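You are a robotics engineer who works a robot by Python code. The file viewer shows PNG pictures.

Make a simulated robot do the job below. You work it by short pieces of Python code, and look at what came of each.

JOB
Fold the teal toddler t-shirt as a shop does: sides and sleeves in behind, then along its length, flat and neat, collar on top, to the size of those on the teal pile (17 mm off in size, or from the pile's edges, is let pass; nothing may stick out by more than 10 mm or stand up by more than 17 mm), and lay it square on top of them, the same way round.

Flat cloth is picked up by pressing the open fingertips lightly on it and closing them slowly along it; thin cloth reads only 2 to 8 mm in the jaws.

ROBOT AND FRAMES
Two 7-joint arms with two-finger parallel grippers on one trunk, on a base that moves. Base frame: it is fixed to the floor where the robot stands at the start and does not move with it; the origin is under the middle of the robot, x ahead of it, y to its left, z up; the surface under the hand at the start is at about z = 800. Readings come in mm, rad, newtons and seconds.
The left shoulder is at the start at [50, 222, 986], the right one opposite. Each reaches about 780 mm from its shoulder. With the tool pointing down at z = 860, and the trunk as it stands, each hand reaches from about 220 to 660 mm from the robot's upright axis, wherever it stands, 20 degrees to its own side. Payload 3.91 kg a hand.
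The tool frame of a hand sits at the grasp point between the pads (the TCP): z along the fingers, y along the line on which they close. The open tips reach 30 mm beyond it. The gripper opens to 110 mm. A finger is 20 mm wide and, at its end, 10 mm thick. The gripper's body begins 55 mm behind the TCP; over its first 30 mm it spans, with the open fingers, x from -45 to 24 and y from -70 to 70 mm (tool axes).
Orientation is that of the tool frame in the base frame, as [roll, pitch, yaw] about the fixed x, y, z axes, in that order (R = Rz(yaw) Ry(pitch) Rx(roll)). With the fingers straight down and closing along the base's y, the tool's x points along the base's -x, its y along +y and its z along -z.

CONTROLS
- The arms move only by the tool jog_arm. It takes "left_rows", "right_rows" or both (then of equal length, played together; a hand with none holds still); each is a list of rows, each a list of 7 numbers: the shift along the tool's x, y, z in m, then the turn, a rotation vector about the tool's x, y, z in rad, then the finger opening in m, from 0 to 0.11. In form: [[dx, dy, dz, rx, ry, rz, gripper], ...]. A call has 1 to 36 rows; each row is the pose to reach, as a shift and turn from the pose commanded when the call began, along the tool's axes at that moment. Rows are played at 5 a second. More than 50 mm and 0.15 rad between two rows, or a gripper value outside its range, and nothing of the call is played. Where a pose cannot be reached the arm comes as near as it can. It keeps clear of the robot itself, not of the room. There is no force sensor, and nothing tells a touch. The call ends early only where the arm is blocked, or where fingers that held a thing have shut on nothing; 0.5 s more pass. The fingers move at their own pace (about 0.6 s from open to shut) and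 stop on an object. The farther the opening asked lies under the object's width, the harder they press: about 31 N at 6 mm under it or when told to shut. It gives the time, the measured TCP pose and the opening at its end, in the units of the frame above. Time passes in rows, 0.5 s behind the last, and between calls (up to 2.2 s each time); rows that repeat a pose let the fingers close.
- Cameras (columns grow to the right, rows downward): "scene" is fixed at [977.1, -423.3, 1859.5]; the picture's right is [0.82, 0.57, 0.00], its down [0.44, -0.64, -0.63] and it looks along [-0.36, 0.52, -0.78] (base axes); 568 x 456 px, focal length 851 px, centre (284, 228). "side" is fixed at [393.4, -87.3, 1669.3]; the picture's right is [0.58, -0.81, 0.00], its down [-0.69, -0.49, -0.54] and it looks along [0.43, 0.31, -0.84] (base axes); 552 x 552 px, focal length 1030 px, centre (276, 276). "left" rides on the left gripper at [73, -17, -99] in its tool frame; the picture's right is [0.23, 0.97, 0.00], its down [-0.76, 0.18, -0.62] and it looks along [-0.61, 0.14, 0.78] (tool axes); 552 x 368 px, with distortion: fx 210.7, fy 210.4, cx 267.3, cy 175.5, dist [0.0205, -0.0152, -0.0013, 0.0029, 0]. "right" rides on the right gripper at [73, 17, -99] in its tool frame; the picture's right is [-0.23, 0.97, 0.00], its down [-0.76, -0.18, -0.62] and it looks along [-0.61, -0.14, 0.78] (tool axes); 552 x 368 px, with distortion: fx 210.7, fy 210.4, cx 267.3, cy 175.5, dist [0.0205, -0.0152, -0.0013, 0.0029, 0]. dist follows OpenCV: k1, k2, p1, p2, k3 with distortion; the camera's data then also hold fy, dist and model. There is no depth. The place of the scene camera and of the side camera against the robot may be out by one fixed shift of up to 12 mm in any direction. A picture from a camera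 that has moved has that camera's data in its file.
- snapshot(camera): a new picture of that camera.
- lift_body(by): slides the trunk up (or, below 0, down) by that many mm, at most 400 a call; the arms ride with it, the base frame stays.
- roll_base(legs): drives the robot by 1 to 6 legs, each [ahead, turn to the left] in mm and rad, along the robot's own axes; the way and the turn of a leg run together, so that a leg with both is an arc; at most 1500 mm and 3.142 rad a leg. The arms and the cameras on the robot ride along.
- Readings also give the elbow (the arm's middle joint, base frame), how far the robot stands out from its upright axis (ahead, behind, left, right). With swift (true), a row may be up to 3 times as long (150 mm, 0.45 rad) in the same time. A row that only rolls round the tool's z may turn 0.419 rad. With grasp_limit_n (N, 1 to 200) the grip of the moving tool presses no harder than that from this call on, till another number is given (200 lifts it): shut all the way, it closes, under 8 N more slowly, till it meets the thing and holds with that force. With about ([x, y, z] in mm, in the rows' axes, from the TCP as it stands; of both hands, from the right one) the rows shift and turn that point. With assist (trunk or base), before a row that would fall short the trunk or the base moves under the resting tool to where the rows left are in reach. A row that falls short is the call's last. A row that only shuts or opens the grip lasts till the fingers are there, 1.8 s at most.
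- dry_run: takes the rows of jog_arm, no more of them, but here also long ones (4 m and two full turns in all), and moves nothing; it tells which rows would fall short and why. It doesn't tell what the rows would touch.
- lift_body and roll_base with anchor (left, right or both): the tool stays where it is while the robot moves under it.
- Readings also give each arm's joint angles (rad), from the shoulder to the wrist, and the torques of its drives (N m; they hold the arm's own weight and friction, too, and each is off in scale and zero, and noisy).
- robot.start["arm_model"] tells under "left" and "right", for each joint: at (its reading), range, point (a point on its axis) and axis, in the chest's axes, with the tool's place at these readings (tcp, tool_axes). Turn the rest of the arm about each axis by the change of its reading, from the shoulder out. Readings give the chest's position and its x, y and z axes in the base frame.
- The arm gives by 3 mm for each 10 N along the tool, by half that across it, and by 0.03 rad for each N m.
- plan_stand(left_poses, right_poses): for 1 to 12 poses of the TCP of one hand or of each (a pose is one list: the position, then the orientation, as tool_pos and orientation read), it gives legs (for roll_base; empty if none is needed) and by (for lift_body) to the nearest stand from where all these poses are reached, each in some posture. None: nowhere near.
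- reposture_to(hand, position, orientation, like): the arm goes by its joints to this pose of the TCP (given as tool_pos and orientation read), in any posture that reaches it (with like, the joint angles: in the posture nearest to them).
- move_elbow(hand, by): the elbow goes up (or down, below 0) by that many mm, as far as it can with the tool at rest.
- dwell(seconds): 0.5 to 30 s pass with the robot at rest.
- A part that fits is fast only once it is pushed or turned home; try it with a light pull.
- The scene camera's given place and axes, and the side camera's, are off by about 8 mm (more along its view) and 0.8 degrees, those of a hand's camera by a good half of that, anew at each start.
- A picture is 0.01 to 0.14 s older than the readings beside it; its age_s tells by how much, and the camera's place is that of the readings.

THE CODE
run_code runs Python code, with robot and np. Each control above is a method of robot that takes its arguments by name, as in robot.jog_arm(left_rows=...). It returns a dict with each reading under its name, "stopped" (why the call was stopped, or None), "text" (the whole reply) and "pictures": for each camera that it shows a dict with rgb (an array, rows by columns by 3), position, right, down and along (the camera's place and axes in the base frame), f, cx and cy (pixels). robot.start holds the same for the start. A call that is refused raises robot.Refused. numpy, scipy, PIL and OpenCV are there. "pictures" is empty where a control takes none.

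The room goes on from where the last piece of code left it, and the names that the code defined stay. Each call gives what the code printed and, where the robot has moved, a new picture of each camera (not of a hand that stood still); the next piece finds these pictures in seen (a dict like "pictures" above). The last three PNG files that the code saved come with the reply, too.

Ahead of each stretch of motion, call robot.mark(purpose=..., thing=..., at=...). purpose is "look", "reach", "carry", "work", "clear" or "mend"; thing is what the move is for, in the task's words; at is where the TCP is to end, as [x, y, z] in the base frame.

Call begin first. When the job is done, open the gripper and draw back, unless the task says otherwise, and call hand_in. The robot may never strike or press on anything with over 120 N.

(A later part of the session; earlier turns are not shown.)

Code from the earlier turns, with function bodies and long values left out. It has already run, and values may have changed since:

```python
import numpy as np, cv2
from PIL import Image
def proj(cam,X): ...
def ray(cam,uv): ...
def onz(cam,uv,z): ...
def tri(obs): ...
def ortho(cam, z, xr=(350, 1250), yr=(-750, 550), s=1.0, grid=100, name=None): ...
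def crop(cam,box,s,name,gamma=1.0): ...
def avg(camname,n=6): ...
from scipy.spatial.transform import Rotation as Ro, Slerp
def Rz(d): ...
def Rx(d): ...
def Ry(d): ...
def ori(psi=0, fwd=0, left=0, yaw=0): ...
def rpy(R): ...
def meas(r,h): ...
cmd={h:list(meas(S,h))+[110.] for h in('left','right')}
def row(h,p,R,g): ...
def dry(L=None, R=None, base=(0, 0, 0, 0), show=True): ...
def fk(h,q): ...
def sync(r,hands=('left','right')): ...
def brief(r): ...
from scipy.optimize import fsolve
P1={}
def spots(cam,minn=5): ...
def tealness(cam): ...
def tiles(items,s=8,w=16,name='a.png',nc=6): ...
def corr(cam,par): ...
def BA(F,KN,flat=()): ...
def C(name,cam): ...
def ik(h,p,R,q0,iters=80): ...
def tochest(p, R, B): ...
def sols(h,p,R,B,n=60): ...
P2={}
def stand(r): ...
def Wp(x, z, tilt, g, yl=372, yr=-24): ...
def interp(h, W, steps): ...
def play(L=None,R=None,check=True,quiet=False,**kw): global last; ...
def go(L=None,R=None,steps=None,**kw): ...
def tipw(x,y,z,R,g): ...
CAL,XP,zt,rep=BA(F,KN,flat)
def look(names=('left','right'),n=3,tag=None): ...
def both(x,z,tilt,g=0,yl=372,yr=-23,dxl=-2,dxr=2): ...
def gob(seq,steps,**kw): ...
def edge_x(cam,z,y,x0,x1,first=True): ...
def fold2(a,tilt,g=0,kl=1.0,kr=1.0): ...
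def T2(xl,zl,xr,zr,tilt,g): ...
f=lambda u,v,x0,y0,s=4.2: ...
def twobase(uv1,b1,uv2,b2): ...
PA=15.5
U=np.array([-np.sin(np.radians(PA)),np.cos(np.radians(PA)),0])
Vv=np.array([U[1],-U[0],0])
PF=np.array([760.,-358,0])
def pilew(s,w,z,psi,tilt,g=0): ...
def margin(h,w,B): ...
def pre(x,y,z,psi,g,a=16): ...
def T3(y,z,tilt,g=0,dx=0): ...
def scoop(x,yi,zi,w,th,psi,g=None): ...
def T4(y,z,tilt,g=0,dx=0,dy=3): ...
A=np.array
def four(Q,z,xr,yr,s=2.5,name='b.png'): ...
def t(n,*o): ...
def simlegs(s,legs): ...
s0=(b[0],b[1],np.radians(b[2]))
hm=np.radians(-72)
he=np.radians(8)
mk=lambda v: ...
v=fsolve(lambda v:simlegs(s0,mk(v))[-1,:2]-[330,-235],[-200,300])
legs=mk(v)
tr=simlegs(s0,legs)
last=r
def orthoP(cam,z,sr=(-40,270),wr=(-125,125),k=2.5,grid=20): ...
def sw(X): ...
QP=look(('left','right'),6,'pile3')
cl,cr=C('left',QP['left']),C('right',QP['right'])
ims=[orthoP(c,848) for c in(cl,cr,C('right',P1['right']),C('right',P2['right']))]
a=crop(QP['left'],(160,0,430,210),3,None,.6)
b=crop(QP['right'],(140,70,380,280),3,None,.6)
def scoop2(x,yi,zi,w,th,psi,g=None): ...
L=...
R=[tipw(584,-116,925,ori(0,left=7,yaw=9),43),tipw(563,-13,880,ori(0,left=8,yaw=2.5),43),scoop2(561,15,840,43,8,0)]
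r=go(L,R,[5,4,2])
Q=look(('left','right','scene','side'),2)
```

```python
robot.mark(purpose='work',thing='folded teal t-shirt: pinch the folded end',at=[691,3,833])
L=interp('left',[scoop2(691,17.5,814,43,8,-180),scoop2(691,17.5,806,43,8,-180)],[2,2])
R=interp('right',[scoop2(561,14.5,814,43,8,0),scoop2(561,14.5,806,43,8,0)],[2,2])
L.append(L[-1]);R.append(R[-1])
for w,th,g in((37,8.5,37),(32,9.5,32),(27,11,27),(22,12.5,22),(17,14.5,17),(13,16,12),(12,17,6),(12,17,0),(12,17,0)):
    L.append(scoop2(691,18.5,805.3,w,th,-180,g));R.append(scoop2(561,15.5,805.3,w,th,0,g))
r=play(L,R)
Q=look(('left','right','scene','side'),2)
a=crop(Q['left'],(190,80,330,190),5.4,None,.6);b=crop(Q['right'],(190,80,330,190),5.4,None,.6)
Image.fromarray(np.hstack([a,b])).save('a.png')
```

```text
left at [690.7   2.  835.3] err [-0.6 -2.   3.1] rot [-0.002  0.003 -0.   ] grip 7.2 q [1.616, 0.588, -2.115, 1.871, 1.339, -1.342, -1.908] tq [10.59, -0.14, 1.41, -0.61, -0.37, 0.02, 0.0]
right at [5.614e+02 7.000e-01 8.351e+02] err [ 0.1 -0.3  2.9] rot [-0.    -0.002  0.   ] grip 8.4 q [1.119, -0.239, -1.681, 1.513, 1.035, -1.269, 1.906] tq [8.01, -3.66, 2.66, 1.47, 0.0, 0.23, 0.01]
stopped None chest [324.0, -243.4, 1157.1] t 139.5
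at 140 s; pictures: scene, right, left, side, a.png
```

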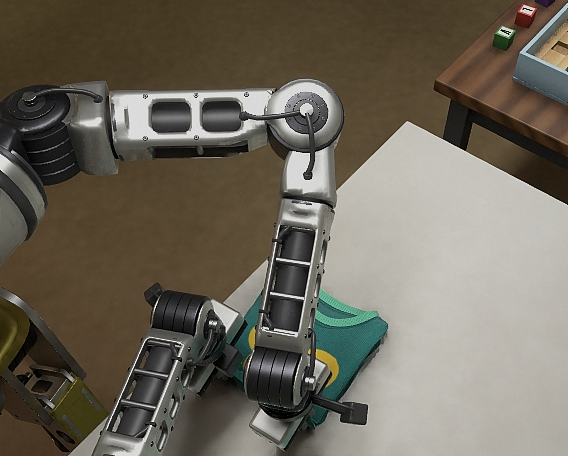

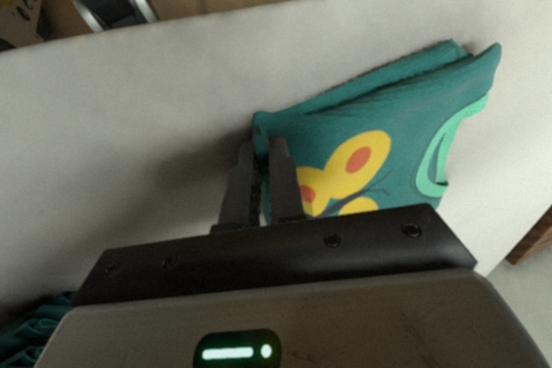

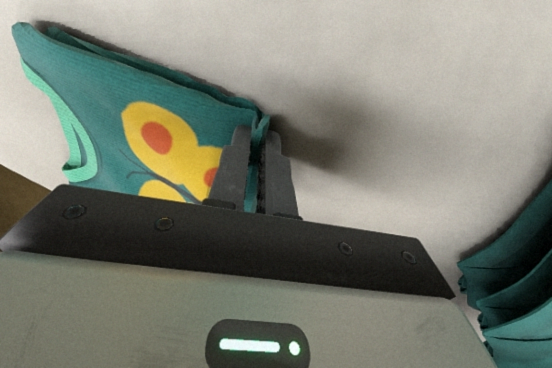

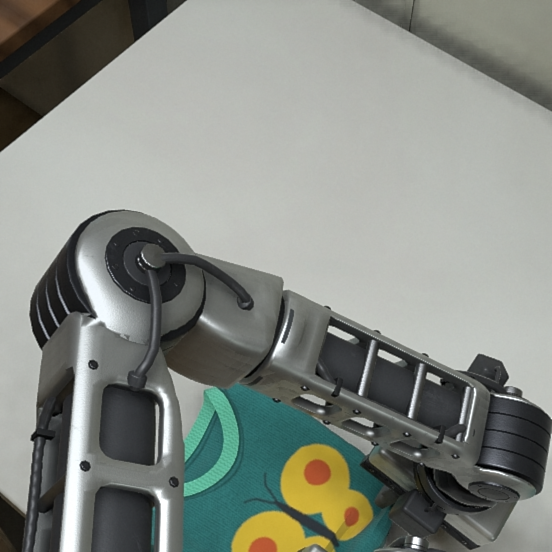

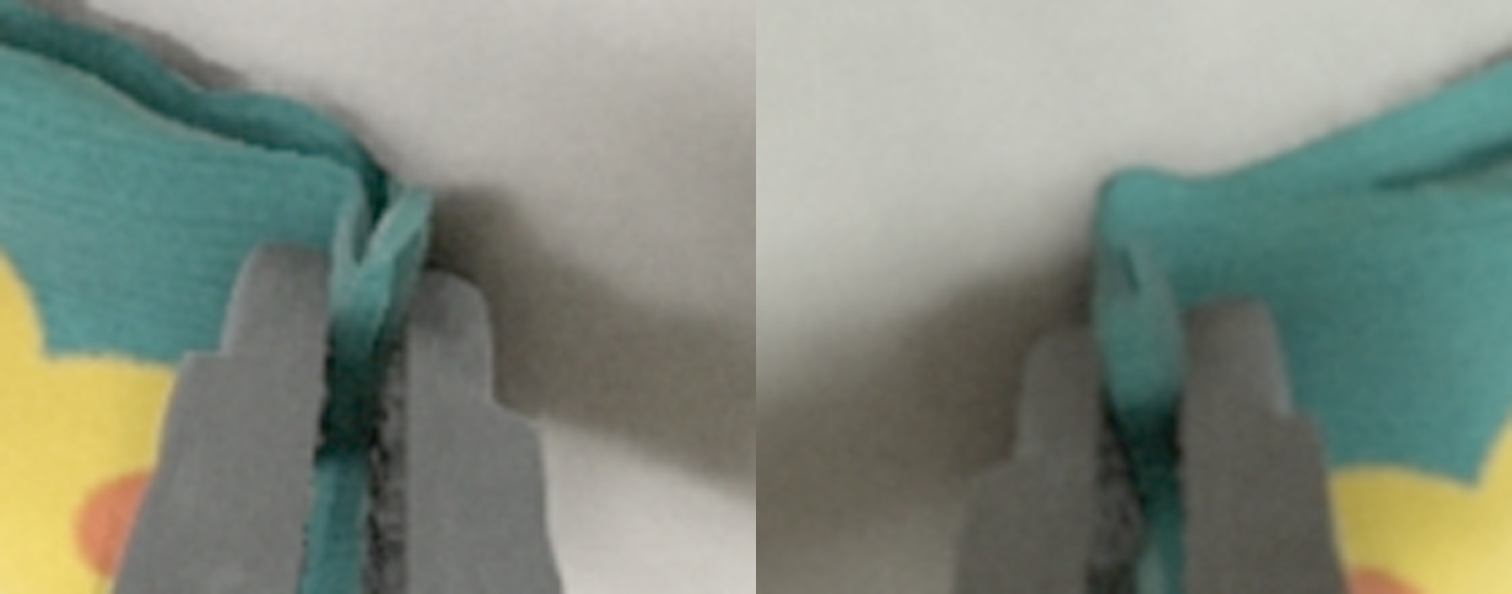

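```python
def pair(cx,cy,z,tilt,yaw,g=0,half=65):
    v=Rz(yaw)@[half,0,0]
    return (tipw(cx+v[0],cy+v[1],z,ori(-180,left=tilt,yaw=yaw),g),tipw(cx-v[0],cy-v[1],z,ori(0,left=tilt,yaw=yaw),g))
def PP(s,z,tilt,g=0,w=-1,dyaw=0):
    p=PF+s*U+w*Vv; return pair(p[0],p[1],z,tilt,PA+dyaw,g)
robot.mark(purpose='carry',thing='folded teal t-shirt, onto the teal pile',at=[818,-330,893])
r=gob([pair(626,10,830,19,1.6),pair(632,0,900,26,4),pair(650,-25,980,35,9),pair(670,-55,1030,42,14),PP(300,1042,44)],[2,3,4,3,3])
r=robot.roll_base(legs=[[0,float(np.radians(-30))]],anchor='both'); brief(r); last=r
for h in('left','right'): print(h,meas(r,h)[0]-cmd[h][0],Ro.from_matrix(meas(r,h)[1]@cmd[h][1].T).as_rotvec().round(3))
sync(r);print(stand(r))
Q=look(('left','right','scene','side'),1)
a=crop(Q['left'],(220,20,480,220),3,None,.6);b=crop(Q['right'],(60,20,320,220),3,None,.6)
Image.fromarray(np.hstack([a,b])).save('a.png')
```

```text
left at [ 746.9  -72.2 1064.3] err [-0.2 -0.3  0.7] rot [-0.006  0.001 -0.006] grip 7.2 q [2.107, 0.005, -2.176, 1.377, 1.99, -1.894, -1.951] tq [14.11, 3.26, 1.56, -3.68, -0.5, -0.82, 0.05]
right at [ 622.1 -106.4 1063.3] err [ 0.3  0.2 -0.3] rot [-0.001 -0.    -0.004] grip 7.2 q [1.264, 0.323, -1.112, 2.051, 1.504, -1.25, 1.513] tq [11.75, -1.68, 5.03, 0.48, 0.09, 0.6, 0.03]
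stopped None chest [324.7, -242.6, 1157.1] t 143.0
{'stopped': "stopped in leg 1: the robot was blocked (the scanner: something stands in the base's way); the commanded pose is now the measured one", 'clock': 150.5, 'left_tool_pos': [747.6, -73.8, 1064.1], 'left_orientation': [-2.376, 0.002, 0.262], 'left_grip_width': 7.2, 'left_joint angles': [2.344, 0.656, -2.423, 1.927, 2.026, -1.887, -1.627], 'left_joint torques': [10.7, -4.12, 1.78, -2.87, -0.16, -1.04, 0.05], 'left_elbow': [682.0, 44.0, 1317.0], 'right_tool_pos': [622.8, -108.1, 1062.9], 'right_orientation': [2.375, -0.003, -2.874], 'right_grip_width': 7.2, 'right_joint angles': [1.304, -0.209, -1.21, 1.611, 1.644, -1.293, 1.119], 'right_joint torques': [10.35, -2.78, 5.2, 1.59, 0.35, 0.59, -0.02], 'right_elbow': [583.0, -491.0, 1089.0], 'trunk travel left (down, up)': [-400.0, 83.0], 'robot x, y, heading': [325.7, -242.4, -0.36], 'stands out': [470.0, 290.0, 470.0, 290.0], 'chest position': [324.7, -242.7, 1157.9], 'stopped in leg 1': "the robot was blocked (the scanner: something stands in the base's way); the commanded pose is now the measured one"}
left [ 0.52998257 -1.91057322  0.51980599] [-0.003  0.001 -0.009]
right [ 1.00194149 -1.46958433 -0.68019401] [-0.002  0.003 -0.003]
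(324.7, -242.7, np.float64(-20.437355335360973), 1157.9)
at 151 s; pictures: scene, right, left, side, a.png
```

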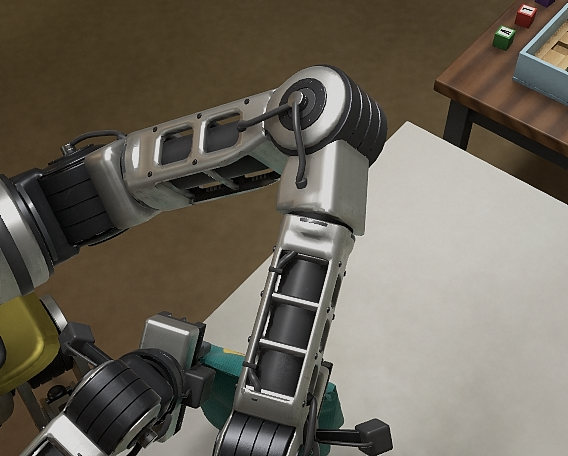

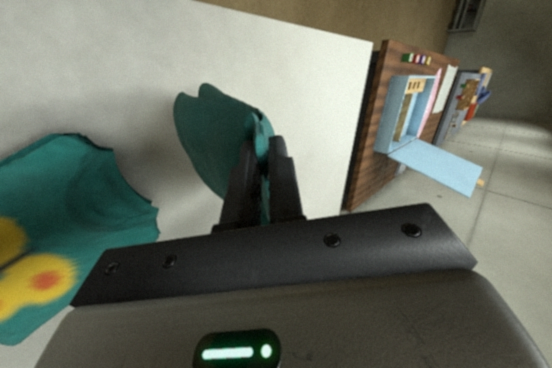

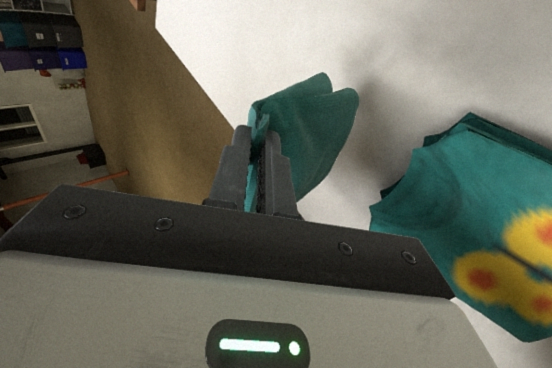

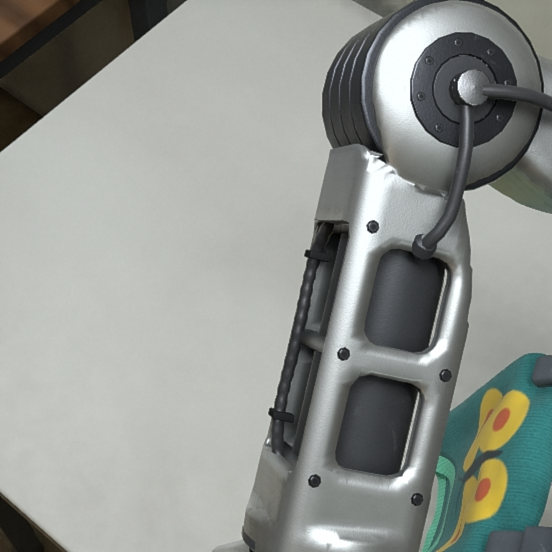

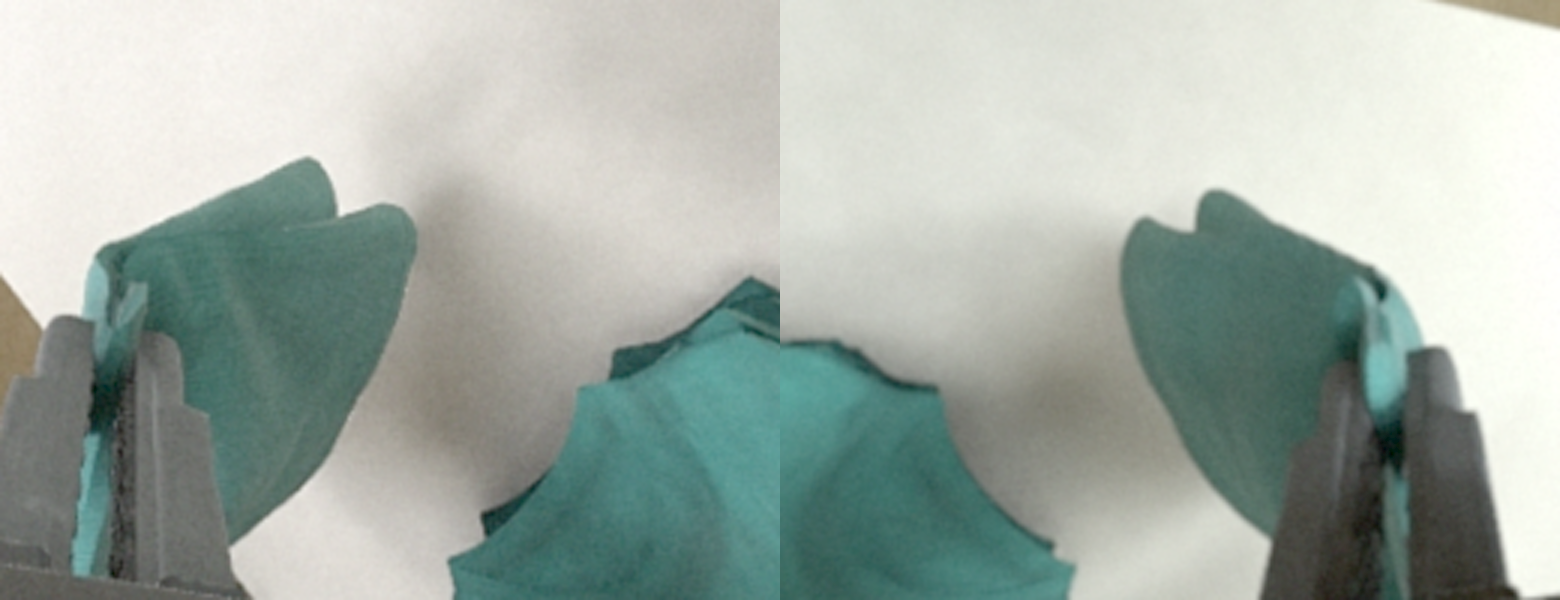

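```python
cl,cr=C('left',Q['left']),C('right',Q['right'])
def onw(c,uv,w):
    d=ray(c,A(uv,float));p=c['position'];tt=(w-(p-PF)@Vv)/(d@Vv);return sw(p+tt*d)
print(sw(cl['position']),sw(cr['position']))
for n,c,uv,ws in(('hemF',cl,(353,88),(75,85)),('shF',cl,(322,72),(75,85)),('hemN',cr,(181,92),(-78,-88)),('shN',cr,(205,83),(-78,-88))):
    print(n,[onw(c,uv,w).tolist() for w in ws])
ci=C('side',Q['side']); print(spots(Q['side']))
lay1=[PP(262,1032,43),PP(225,1024,41),PP(188,1016,38),PP(150,996,35),PP(125,972,32)]
lay2=[PP(95,941,30),PP(62,905,27),PP(38,878,27),PP(24,867,27)]
rel=[PP(23,871,27,22),PP(20,875,25,38),PP(-16,879,16,42),PP(-12,925,5,60)]
al=lay1+lay2+rel
dry([s[0] for s in al],[s[1] for s in al])
```

```text
[ 214.9  136.6 1140. ] [ 222.9 -141.3 1145.8]
hemF [[332.6, 75.0, 808.6], [313.5, 85.0, 862.4]]
shF [[401.4, 75.0, 785.5], [371.1, 85.0, 843.0]]
hemN [[334.2, -78.0, 832.5], [316.6, -88.0, 882.0]]
shN [[369.1, -78.0, 841.8], [346.0, -88.0, 889.9]]
[(np.float64(501.0), np.float64(419.09), 218), (np.float64(482.48), np.float64(489.03), 209)]
every row is in reach
at 151 s; pictures: scene, side
```

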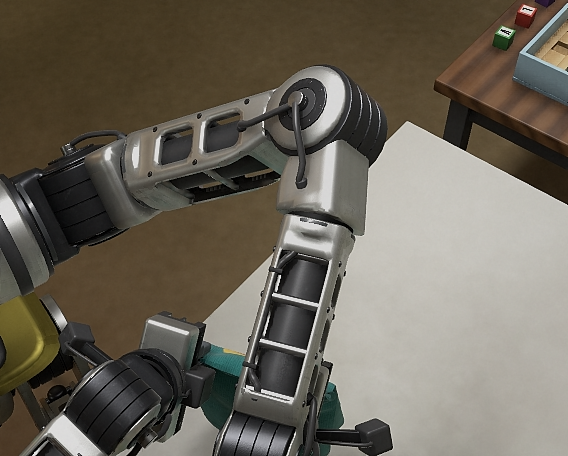

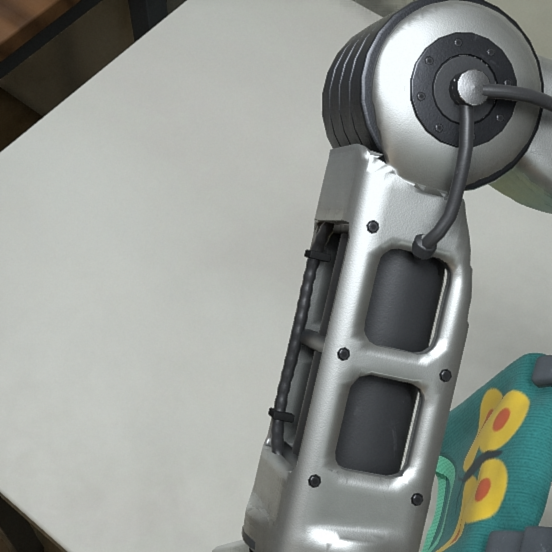

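```python
lay1=[PP(262,1034,43),PP(225,1026,41),PP(188,1016,38),PP(152,994,35),PP(125,968,32)]
r=gob(lay1,[2,2,2,2,2])
Q=look(('left','right'),2)
a=crop(Q['left'],(170,20,470,240),2.6,None,.6);b=crop(Q['right'],(70,20,370,240),2.6,None,.6)
Image.fromarray(np.hstack([a,b])).save('a.png')
cl,cr=C('left',Q['left']),C('right',Q['right'])
Image.fromarray(np.hstack([orthoP(c,855) for c in(cl,cr)])).save('b.png')
```

```text
left at [ 792.3 -236.4  993.1] err [-0.2 -0.6 -0.3] rot [ 0.005  0.001 -0.004] grip 7.2 q [2.005, 0.264, -2.255, 1.447, 2.093, -1.684, -1.606] tq [14.82, 1.3, 2.11, -3.07, -0.25, -0.62, 0.08]
right at [ 666.7 -270.9  992.8] err [-0.5 -0.4 -0.6] rot [ 0.001  0.002 -0.005] grip 7.2 q [1.243, 0.187, -1.22, 1.723, 1.658, -1.471, 0.852] tq [12.85, -1.83, 4.91, 1.48, 0.34, 0.3, 0.06]
stopped None chest [324.6, -242.8, 1158.0] t 153.1
at 153 s; pictures: scene, right, left, side, a.png, b.png
```

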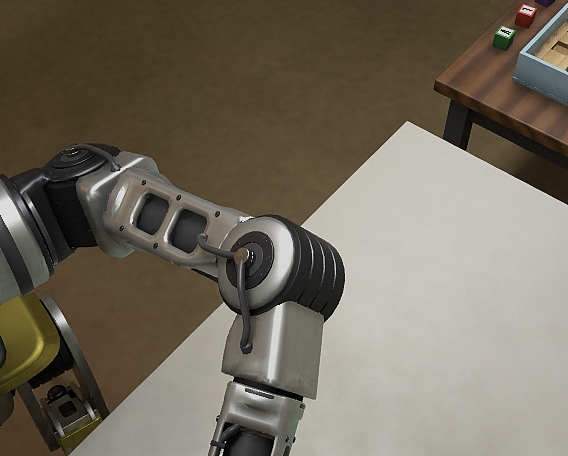

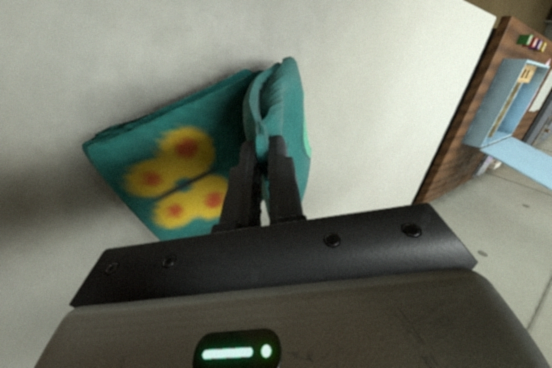

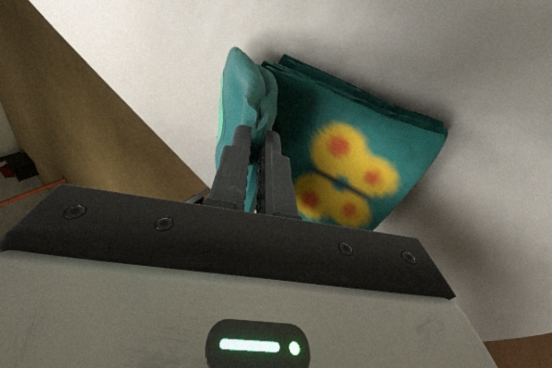

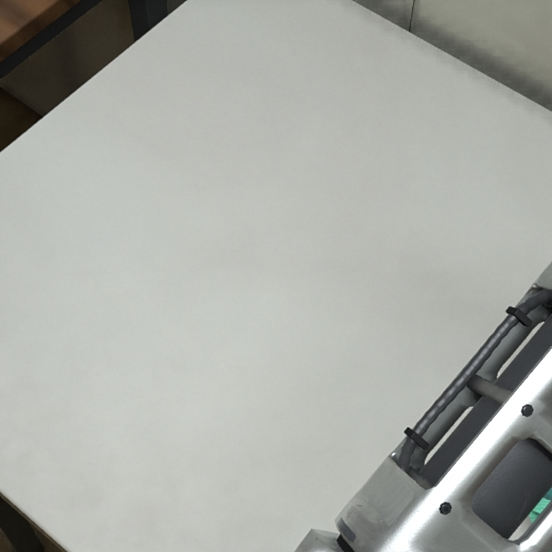

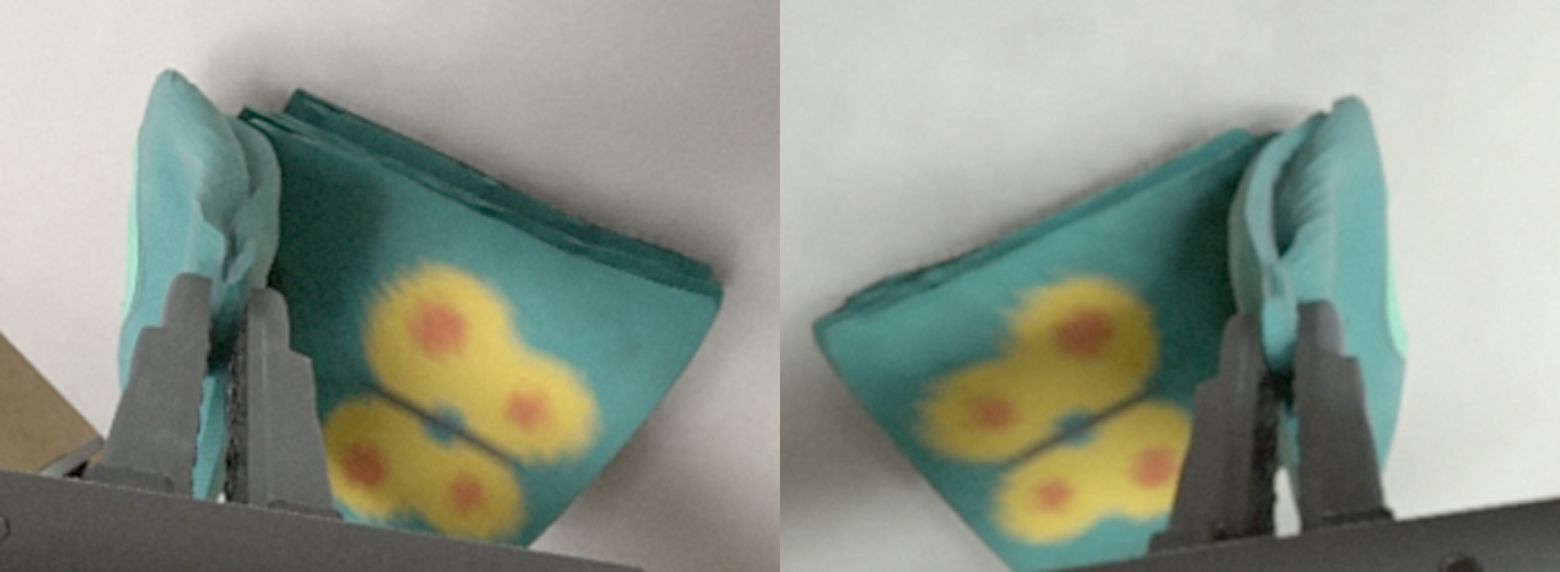

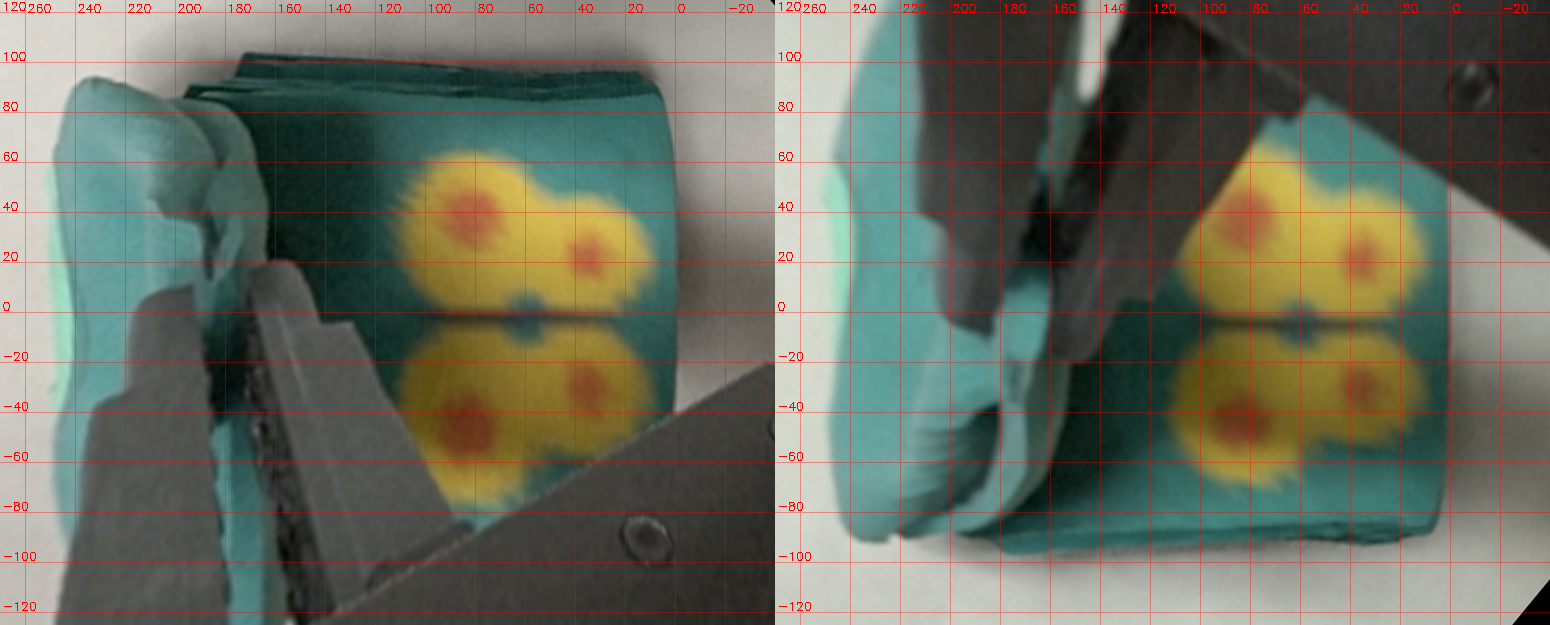

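```python
r=gob([PP(95,943,30),PP(62,909,28),PP(40,882,27),PP(29,870,27)],[2,2,2,2])
Q=look(('left','right'),3)
a=crop(Q['left'],(40,10,330,230),2.6,None,.6);b=crop(Q['right'],(200,10,490,230),2.6,None,.6)
Image.fromarray(np.hstack([a,b])).save('a.png')
cl,cr=C('left',Q['left']),C('right',Q['right'])
Image.fromarray(np.hstack([orthoP(c,868) for c in(cl,cr)])).save('b.png')
print(spots(Q['left']),spots(Q['right']))
```

```text
left at [ 817.2 -325.4  898.2] err [-0.4  0.7  1.5] rot [ 0.002 -0.003  0.   ] grip 7.2 q [1.677, 0.005, -2.185, 0.967, 1.983, -1.618, -1.677] tq [13.91, -0.37, 1.34, -3.04, -0.21, 0.12, -0.07]
right at [ 691.9 -360.8  898.7] err [-0.4  0.   2. ] rot [ 0.006 -0.003  0.002] grip 8.0 q [1.138, 0.37, -1.306, 1.628, 1.576, -1.428, 0.545] tq [11.43, 0.45, 3.18, 1.09, -0.19, -0.29, -0.07]
stopped None chest [324.2, -242.6, 1157.0] t 155.4
[(np.float64(168.56), np.float64(129.14), 639)] [(np.float64(349.55), np.float64(149.63), 307), (np.float64(306.0), np.float64(186.07), 175)]
at 156 s; pictures: scene, right, left, side, a.png, b.png
```

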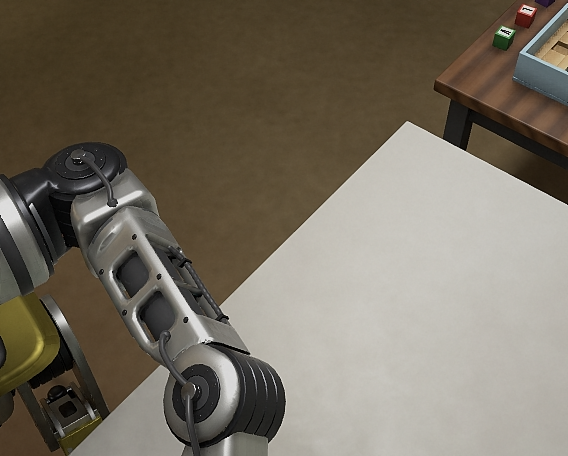

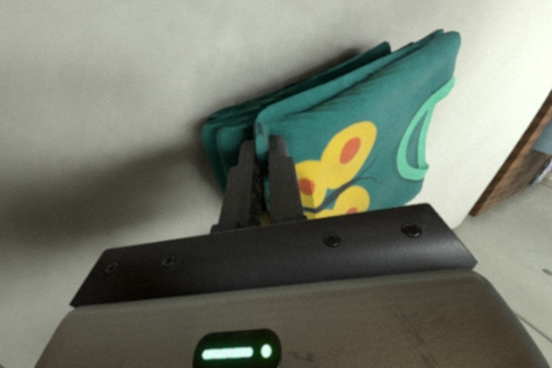

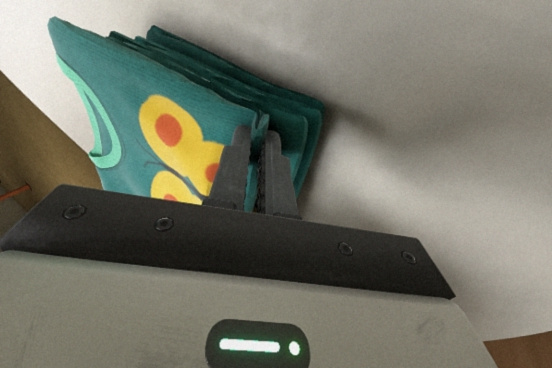

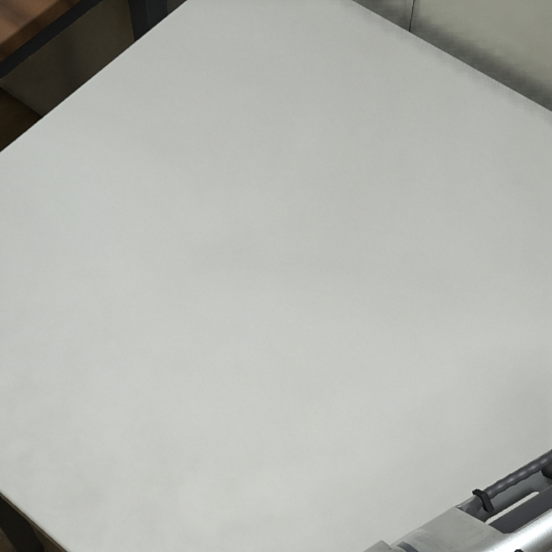

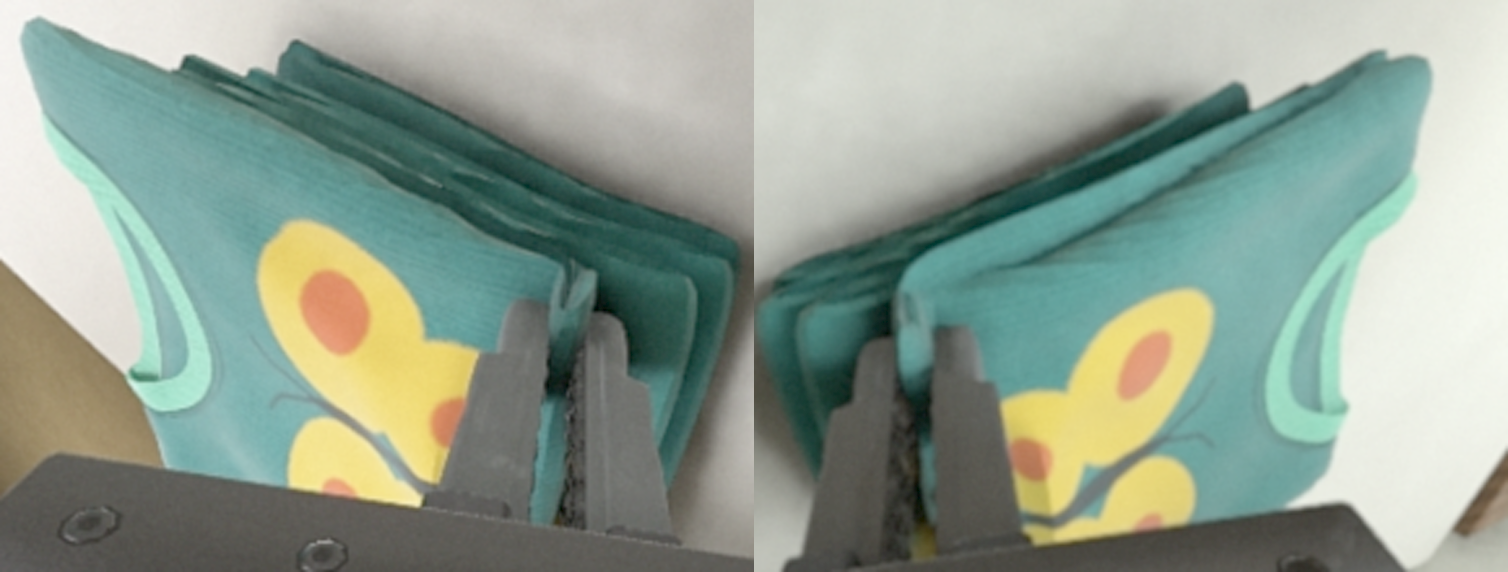

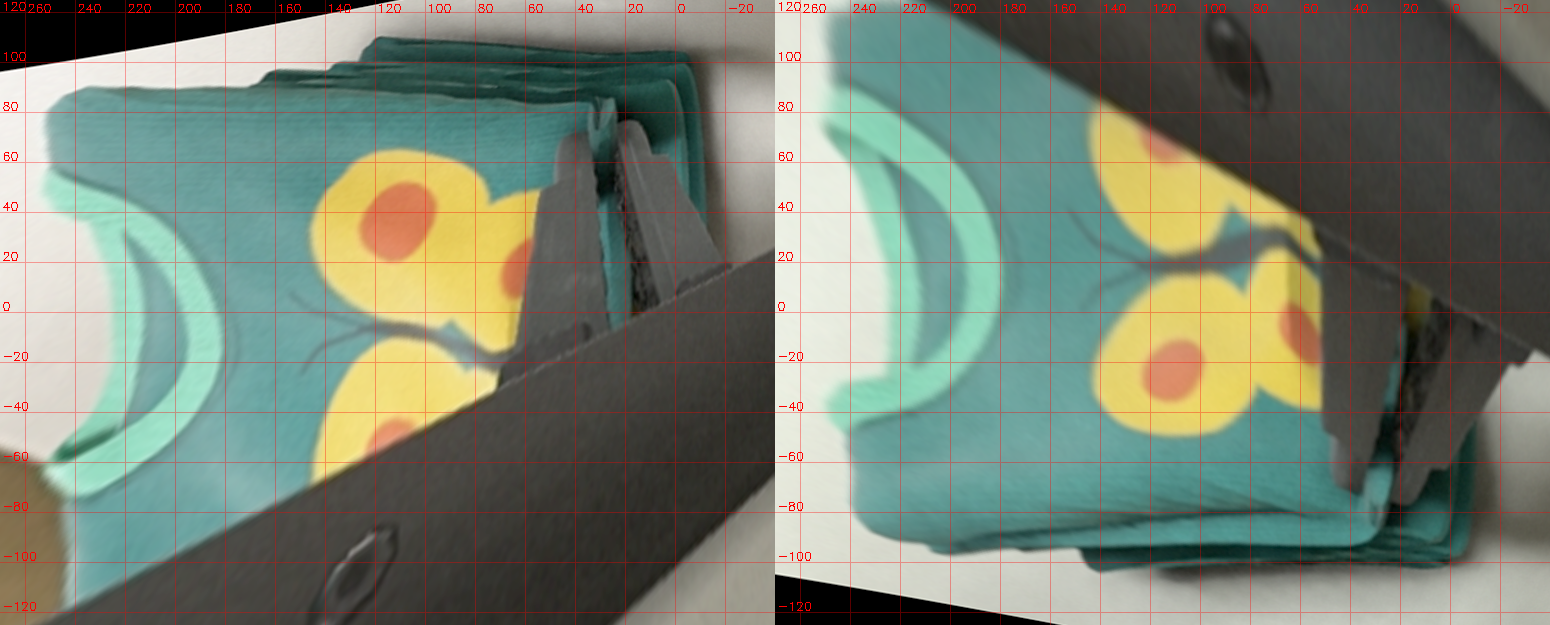

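```python
def ts(n,*o):
    X,e=tri([(c,A(uv,float)) for c,uv in o]);print(n,sw(X),[x.tolist() for x in e]);return X
g=lambda u,v,x0,y0,s=2.6:(x0+(u+.5)/s-.5,y0+(v+.5)/s-.5)
ts('tipN',(cl,g(127,375,40,10)),(cr,g(1416-754,172,200,10)))
ts('tipF',(cl,g(42,125,40,10)),(cr,g(1348-754,408,200,10)))
ts('antF',(cl,g(251,337,40,10)),(cr,g(1211-754,443,200,10)))
ts('antN',(cl,g(270,407,40,10)),(cr,g(1216-754,378,200,10)))
print('spBF',[sw(onz(cl,(168.56,129.14),z)).tolist() for z in(878,884)]);print('spBN',[sw(onz(cr,(349.55,149.63),z)).tolist() for z in(878,884)])
print(sw(cl['position']),sw(cr['position']))
Image.fromarray(np.hstack([orthoP(c,881) for c in(cl,cr)])).save('b.png')
```

```text
tipN [236.8 -49.8 873.3] [[0.8, -0.1], [1.0, 0.0]]
tipF [232.9  58.7 876.6] [[0.5, 0.0], [0.3, 0.1]]
antF [135.4  20.8 880.2] [[0.6, -0.0], [0.5, 0.1]]
antN [135.  -10.3 878.3] [[-0.2, 0.0], [-0.2, -0.0]]
spBF [[99.4, 46.0, 878.0], [92.8, 51.0, 884.0]]
spBN [[100.8, -33.4, 878.0], [94.8, -39.1, 884.0]]
[-20.7 136.6 988.5] [ -13.1 -142.8  993.3]
at 156 s; pictures: b.png
```

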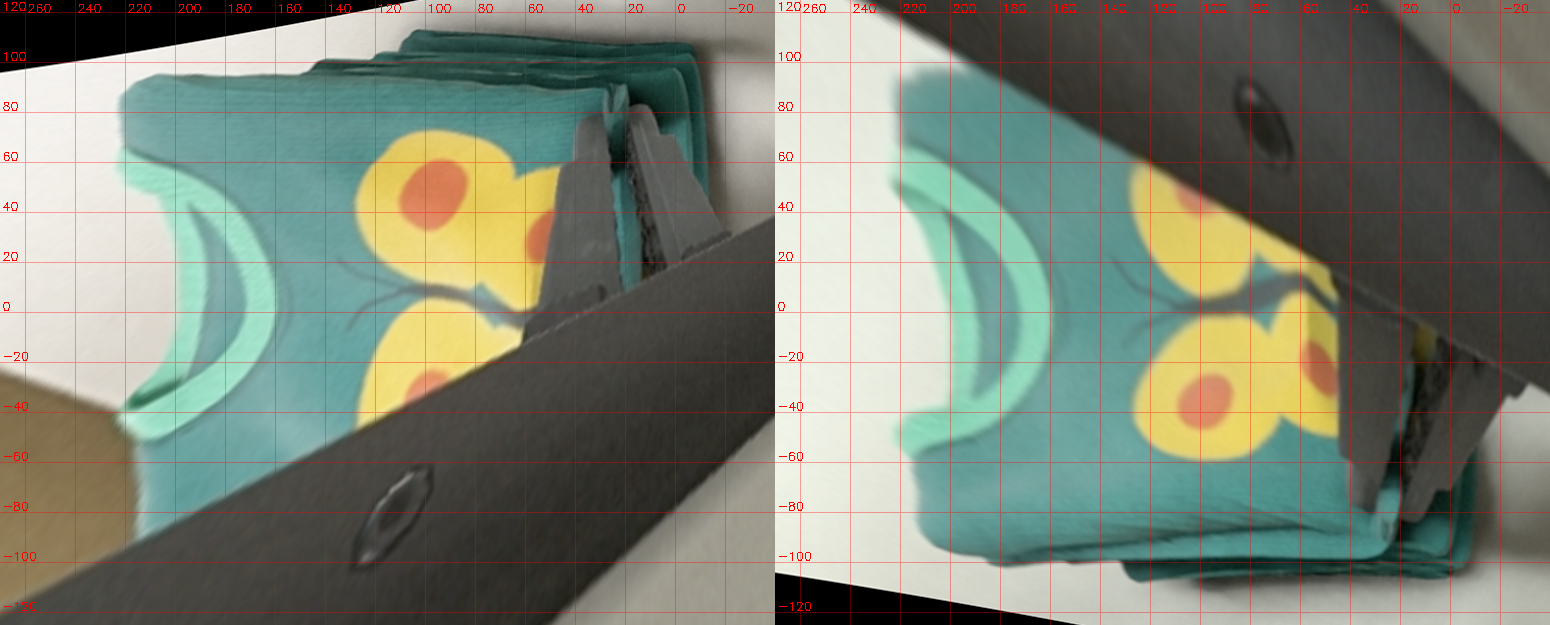

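```python
r=gob([PP(27,875.5,27),PP(20,875.5,27),PP(20,875.5,27)],[1,2,1])
robot.mark(purpose='clear',thing='folded teal t-shirt on the pile',at=[822,-345,985])
r=gob([PP(19,879.5,27,22),PP(16,883.5,26,38),PP(-20,887,18,42),PP(-18,915,10,50),PP(0,955,6,60)],[1,1,3,2,2])
Q=look(('left','right'),4,'placed')
a=crop(Q['left'],(40,0,330,230),2.6,None,.6);b=crop(Q['right'],(200,0,490,230),2.6,None,.6)
Image.fromarray(np.hstack([a,b])).save('a.png')
cl,cr=C('left',Q['left']),C('right',Q['right'])
Image.fromarray(np.hstack([orthoP(c,876) for c in(cl,cr)])).save('b.png')
print(spots(Q['left']),spots(Q['right']));print(sw(cl['position']),sw(cr['position']))
```

```text
left at [ 819.8 -333.9  901.5] err [-0.2  0.8 -0.7] rot [ 0.001 -0.002  0.   ] grip 7.2 q [1.667, -0.023, -2.173, 0.909, 1.983, -1.639, -1.698] tq [16.49, 1.07, 1.3, -2.55, -0.29, -0.29, 0.07]
right at [ 694.7 -369.1  902.9] err [0.  0.4 0.7] rot [ 0.001 -0.003  0.002] grip 7.6 q [1.147, 0.382, -1.297, 1.621, 1.587, -1.445, 0.532] tq [12.41, -0.73, 4.64, 1.33, 0.07, -0.02, -0.02]
stopped None chest [324.5, -242.6, 1156.9] t 157.2
left at [ 822.7 -343.5  983.7] err [ 0.2  0.4 -1.1] rot [-0.    -0.    -0.002] grip 60.0 q [1.902, 0.237, -2.059, 1.302, 2.004, -1.395, -1.593] tq [14.63, 0.08, 2.61, -2.93, 0.09, -0.34, -0.1]
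right at [ 696.7 -379.3  984.9] err [-0.5 -0.6  0.1] rot [ 0.    -0.002 -0.002] grip 59.7 q [1.403, 0.288, -1.325, 1.712, 1.511, -1.712, 0.778] tq [12.53, -0.41, 5.05, 0.5, 0.16, 0.02, -0.09]
stopped None chest [324.8, -243.1, 1158.2] t 159.4
[(np.float64(175.69), np.float64(99.06), 459), (np.float64(219.52), np.float64(127.97), 185), (np.float64(215.38), np.float64(168.03), 104)] [(np.float64(345.86), np.float64(117.0), 324), (np.float64(308.89), np.float64(177.76), 78)]
[  -5.3  137.5 1081. ] [   4.9 -142.8 1083.5]
at 159 s; pictures: scene, right, left, side, a.png, b.png
```

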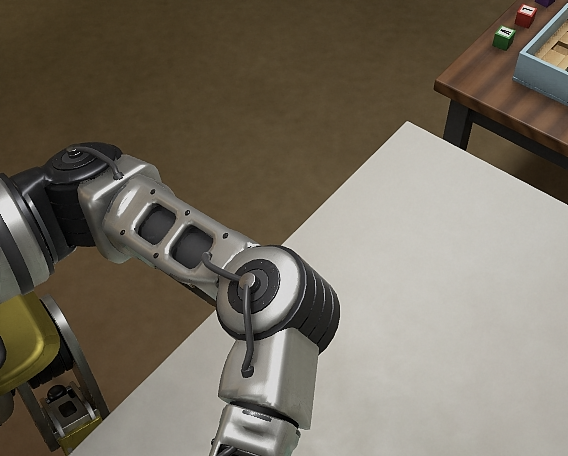

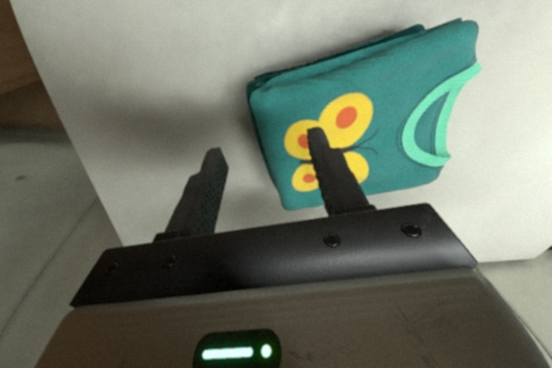

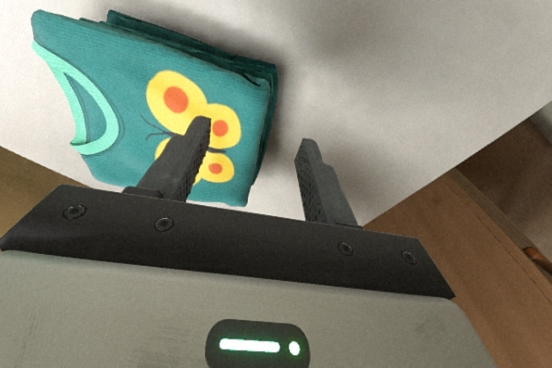

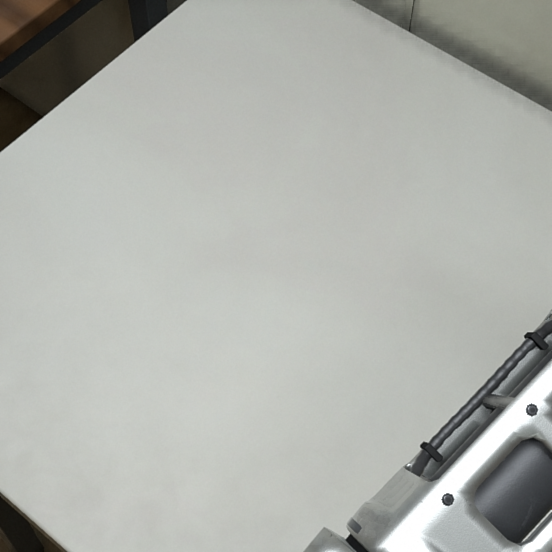

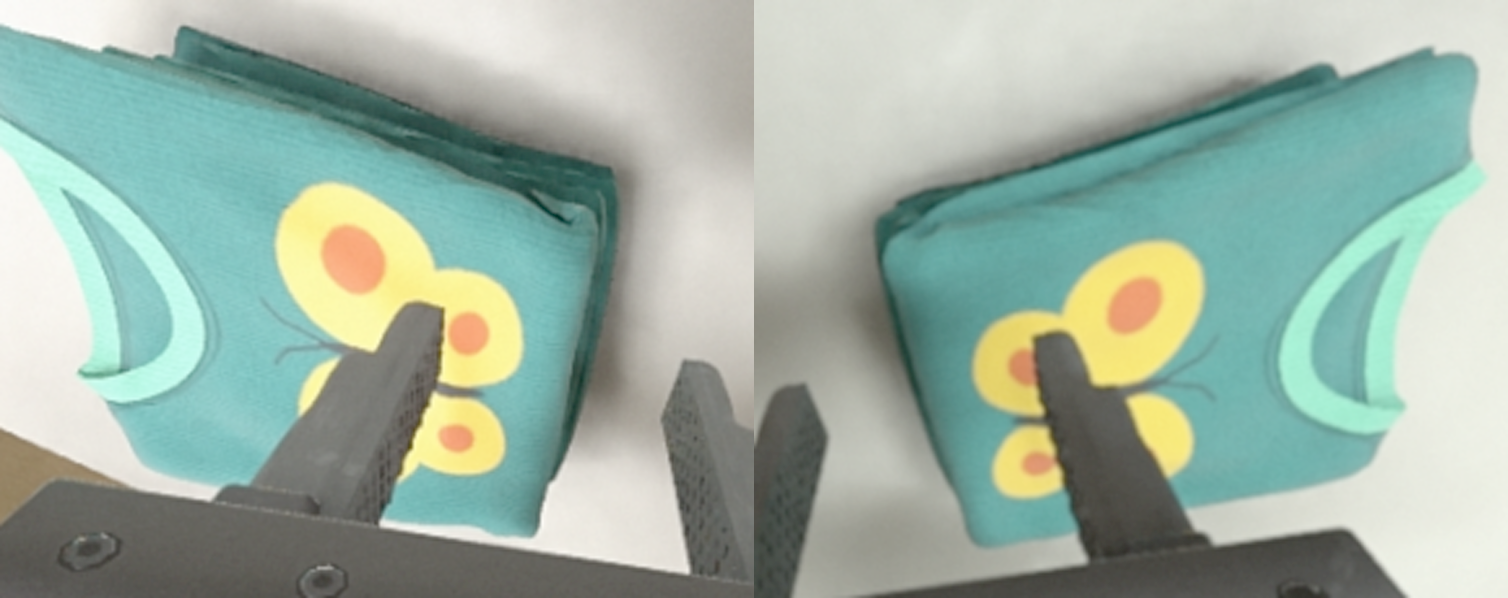

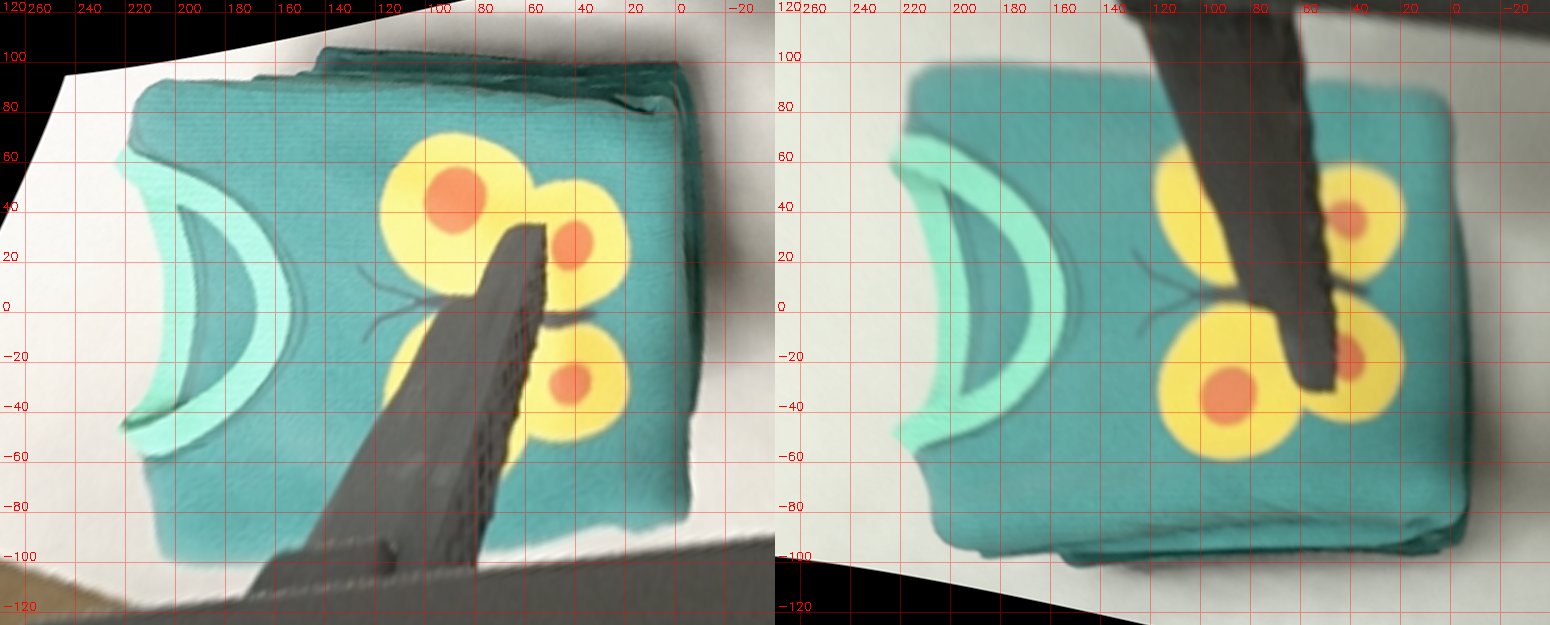

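```python
robot.mark(purpose='clear',thing='folded teal t-shirt on the pile',at=[620,-30,1090])
L=[tipw(795,-250,1000,ori(-180,yaw=12),90),tipw(745,-135,1025,ori(-180,yaw=8),110)]
R=[tipw(650,-390,1000,ori(0,yaw=8),90),tipw(600,-410,1025,ori(0,yaw=0),110)]
r=go(L,R,[4,4])
Q2=look(('left','right'),4,'final')
cl2,cr2=C('left',Q2['left']),C('right',Q2['right'])
print(sw(cl2['position']),sw(cr2['position']))
a=crop(Q2['left'],(230,0,552,230),2.6,None,.6);b=crop(Q2['right'],(220,30,490,260),2.6,None,.6)
Image.fromarray(np.hstack([a,b])).save('a.png')
Image.fromarray(np.hstack([orthoP(c,876) for c in(cl2,cr2)])).save('b.png')
```

```text
left at [ 744.7 -134.7 1054.2] err [-0.3  0.3 -0.8] rot [-0.005 -0.005  0.   ] grip 109.8 q [2.311, 1.065, -2.11, 2.133, 1.922, -1.497, -1.684] tq [8.63, -6.56, 2.6, -2.55, 0.08, -0.14, -0.05]
right at [ 599.8 -410.5 1054.5] err [-0.2 -0.5 -0.5] rot [ 0.006 -0.    -0.   ] grip 109.8 q [1.665, 0.489, -1.344, 2.114, 1.785, -1.752, 1.297] tq [11.07, -1.05, 4.61, -1.36, 0.07, -0.1, 0.01]
stopped None chest [324.8, -243.0, 1156.9] t 161.4
[ 218.2  118.5 1151.3] [  30.2 -236.7 1151.9]
at 161 s; pictures: scene, right, left, side, a.png, b.png
```

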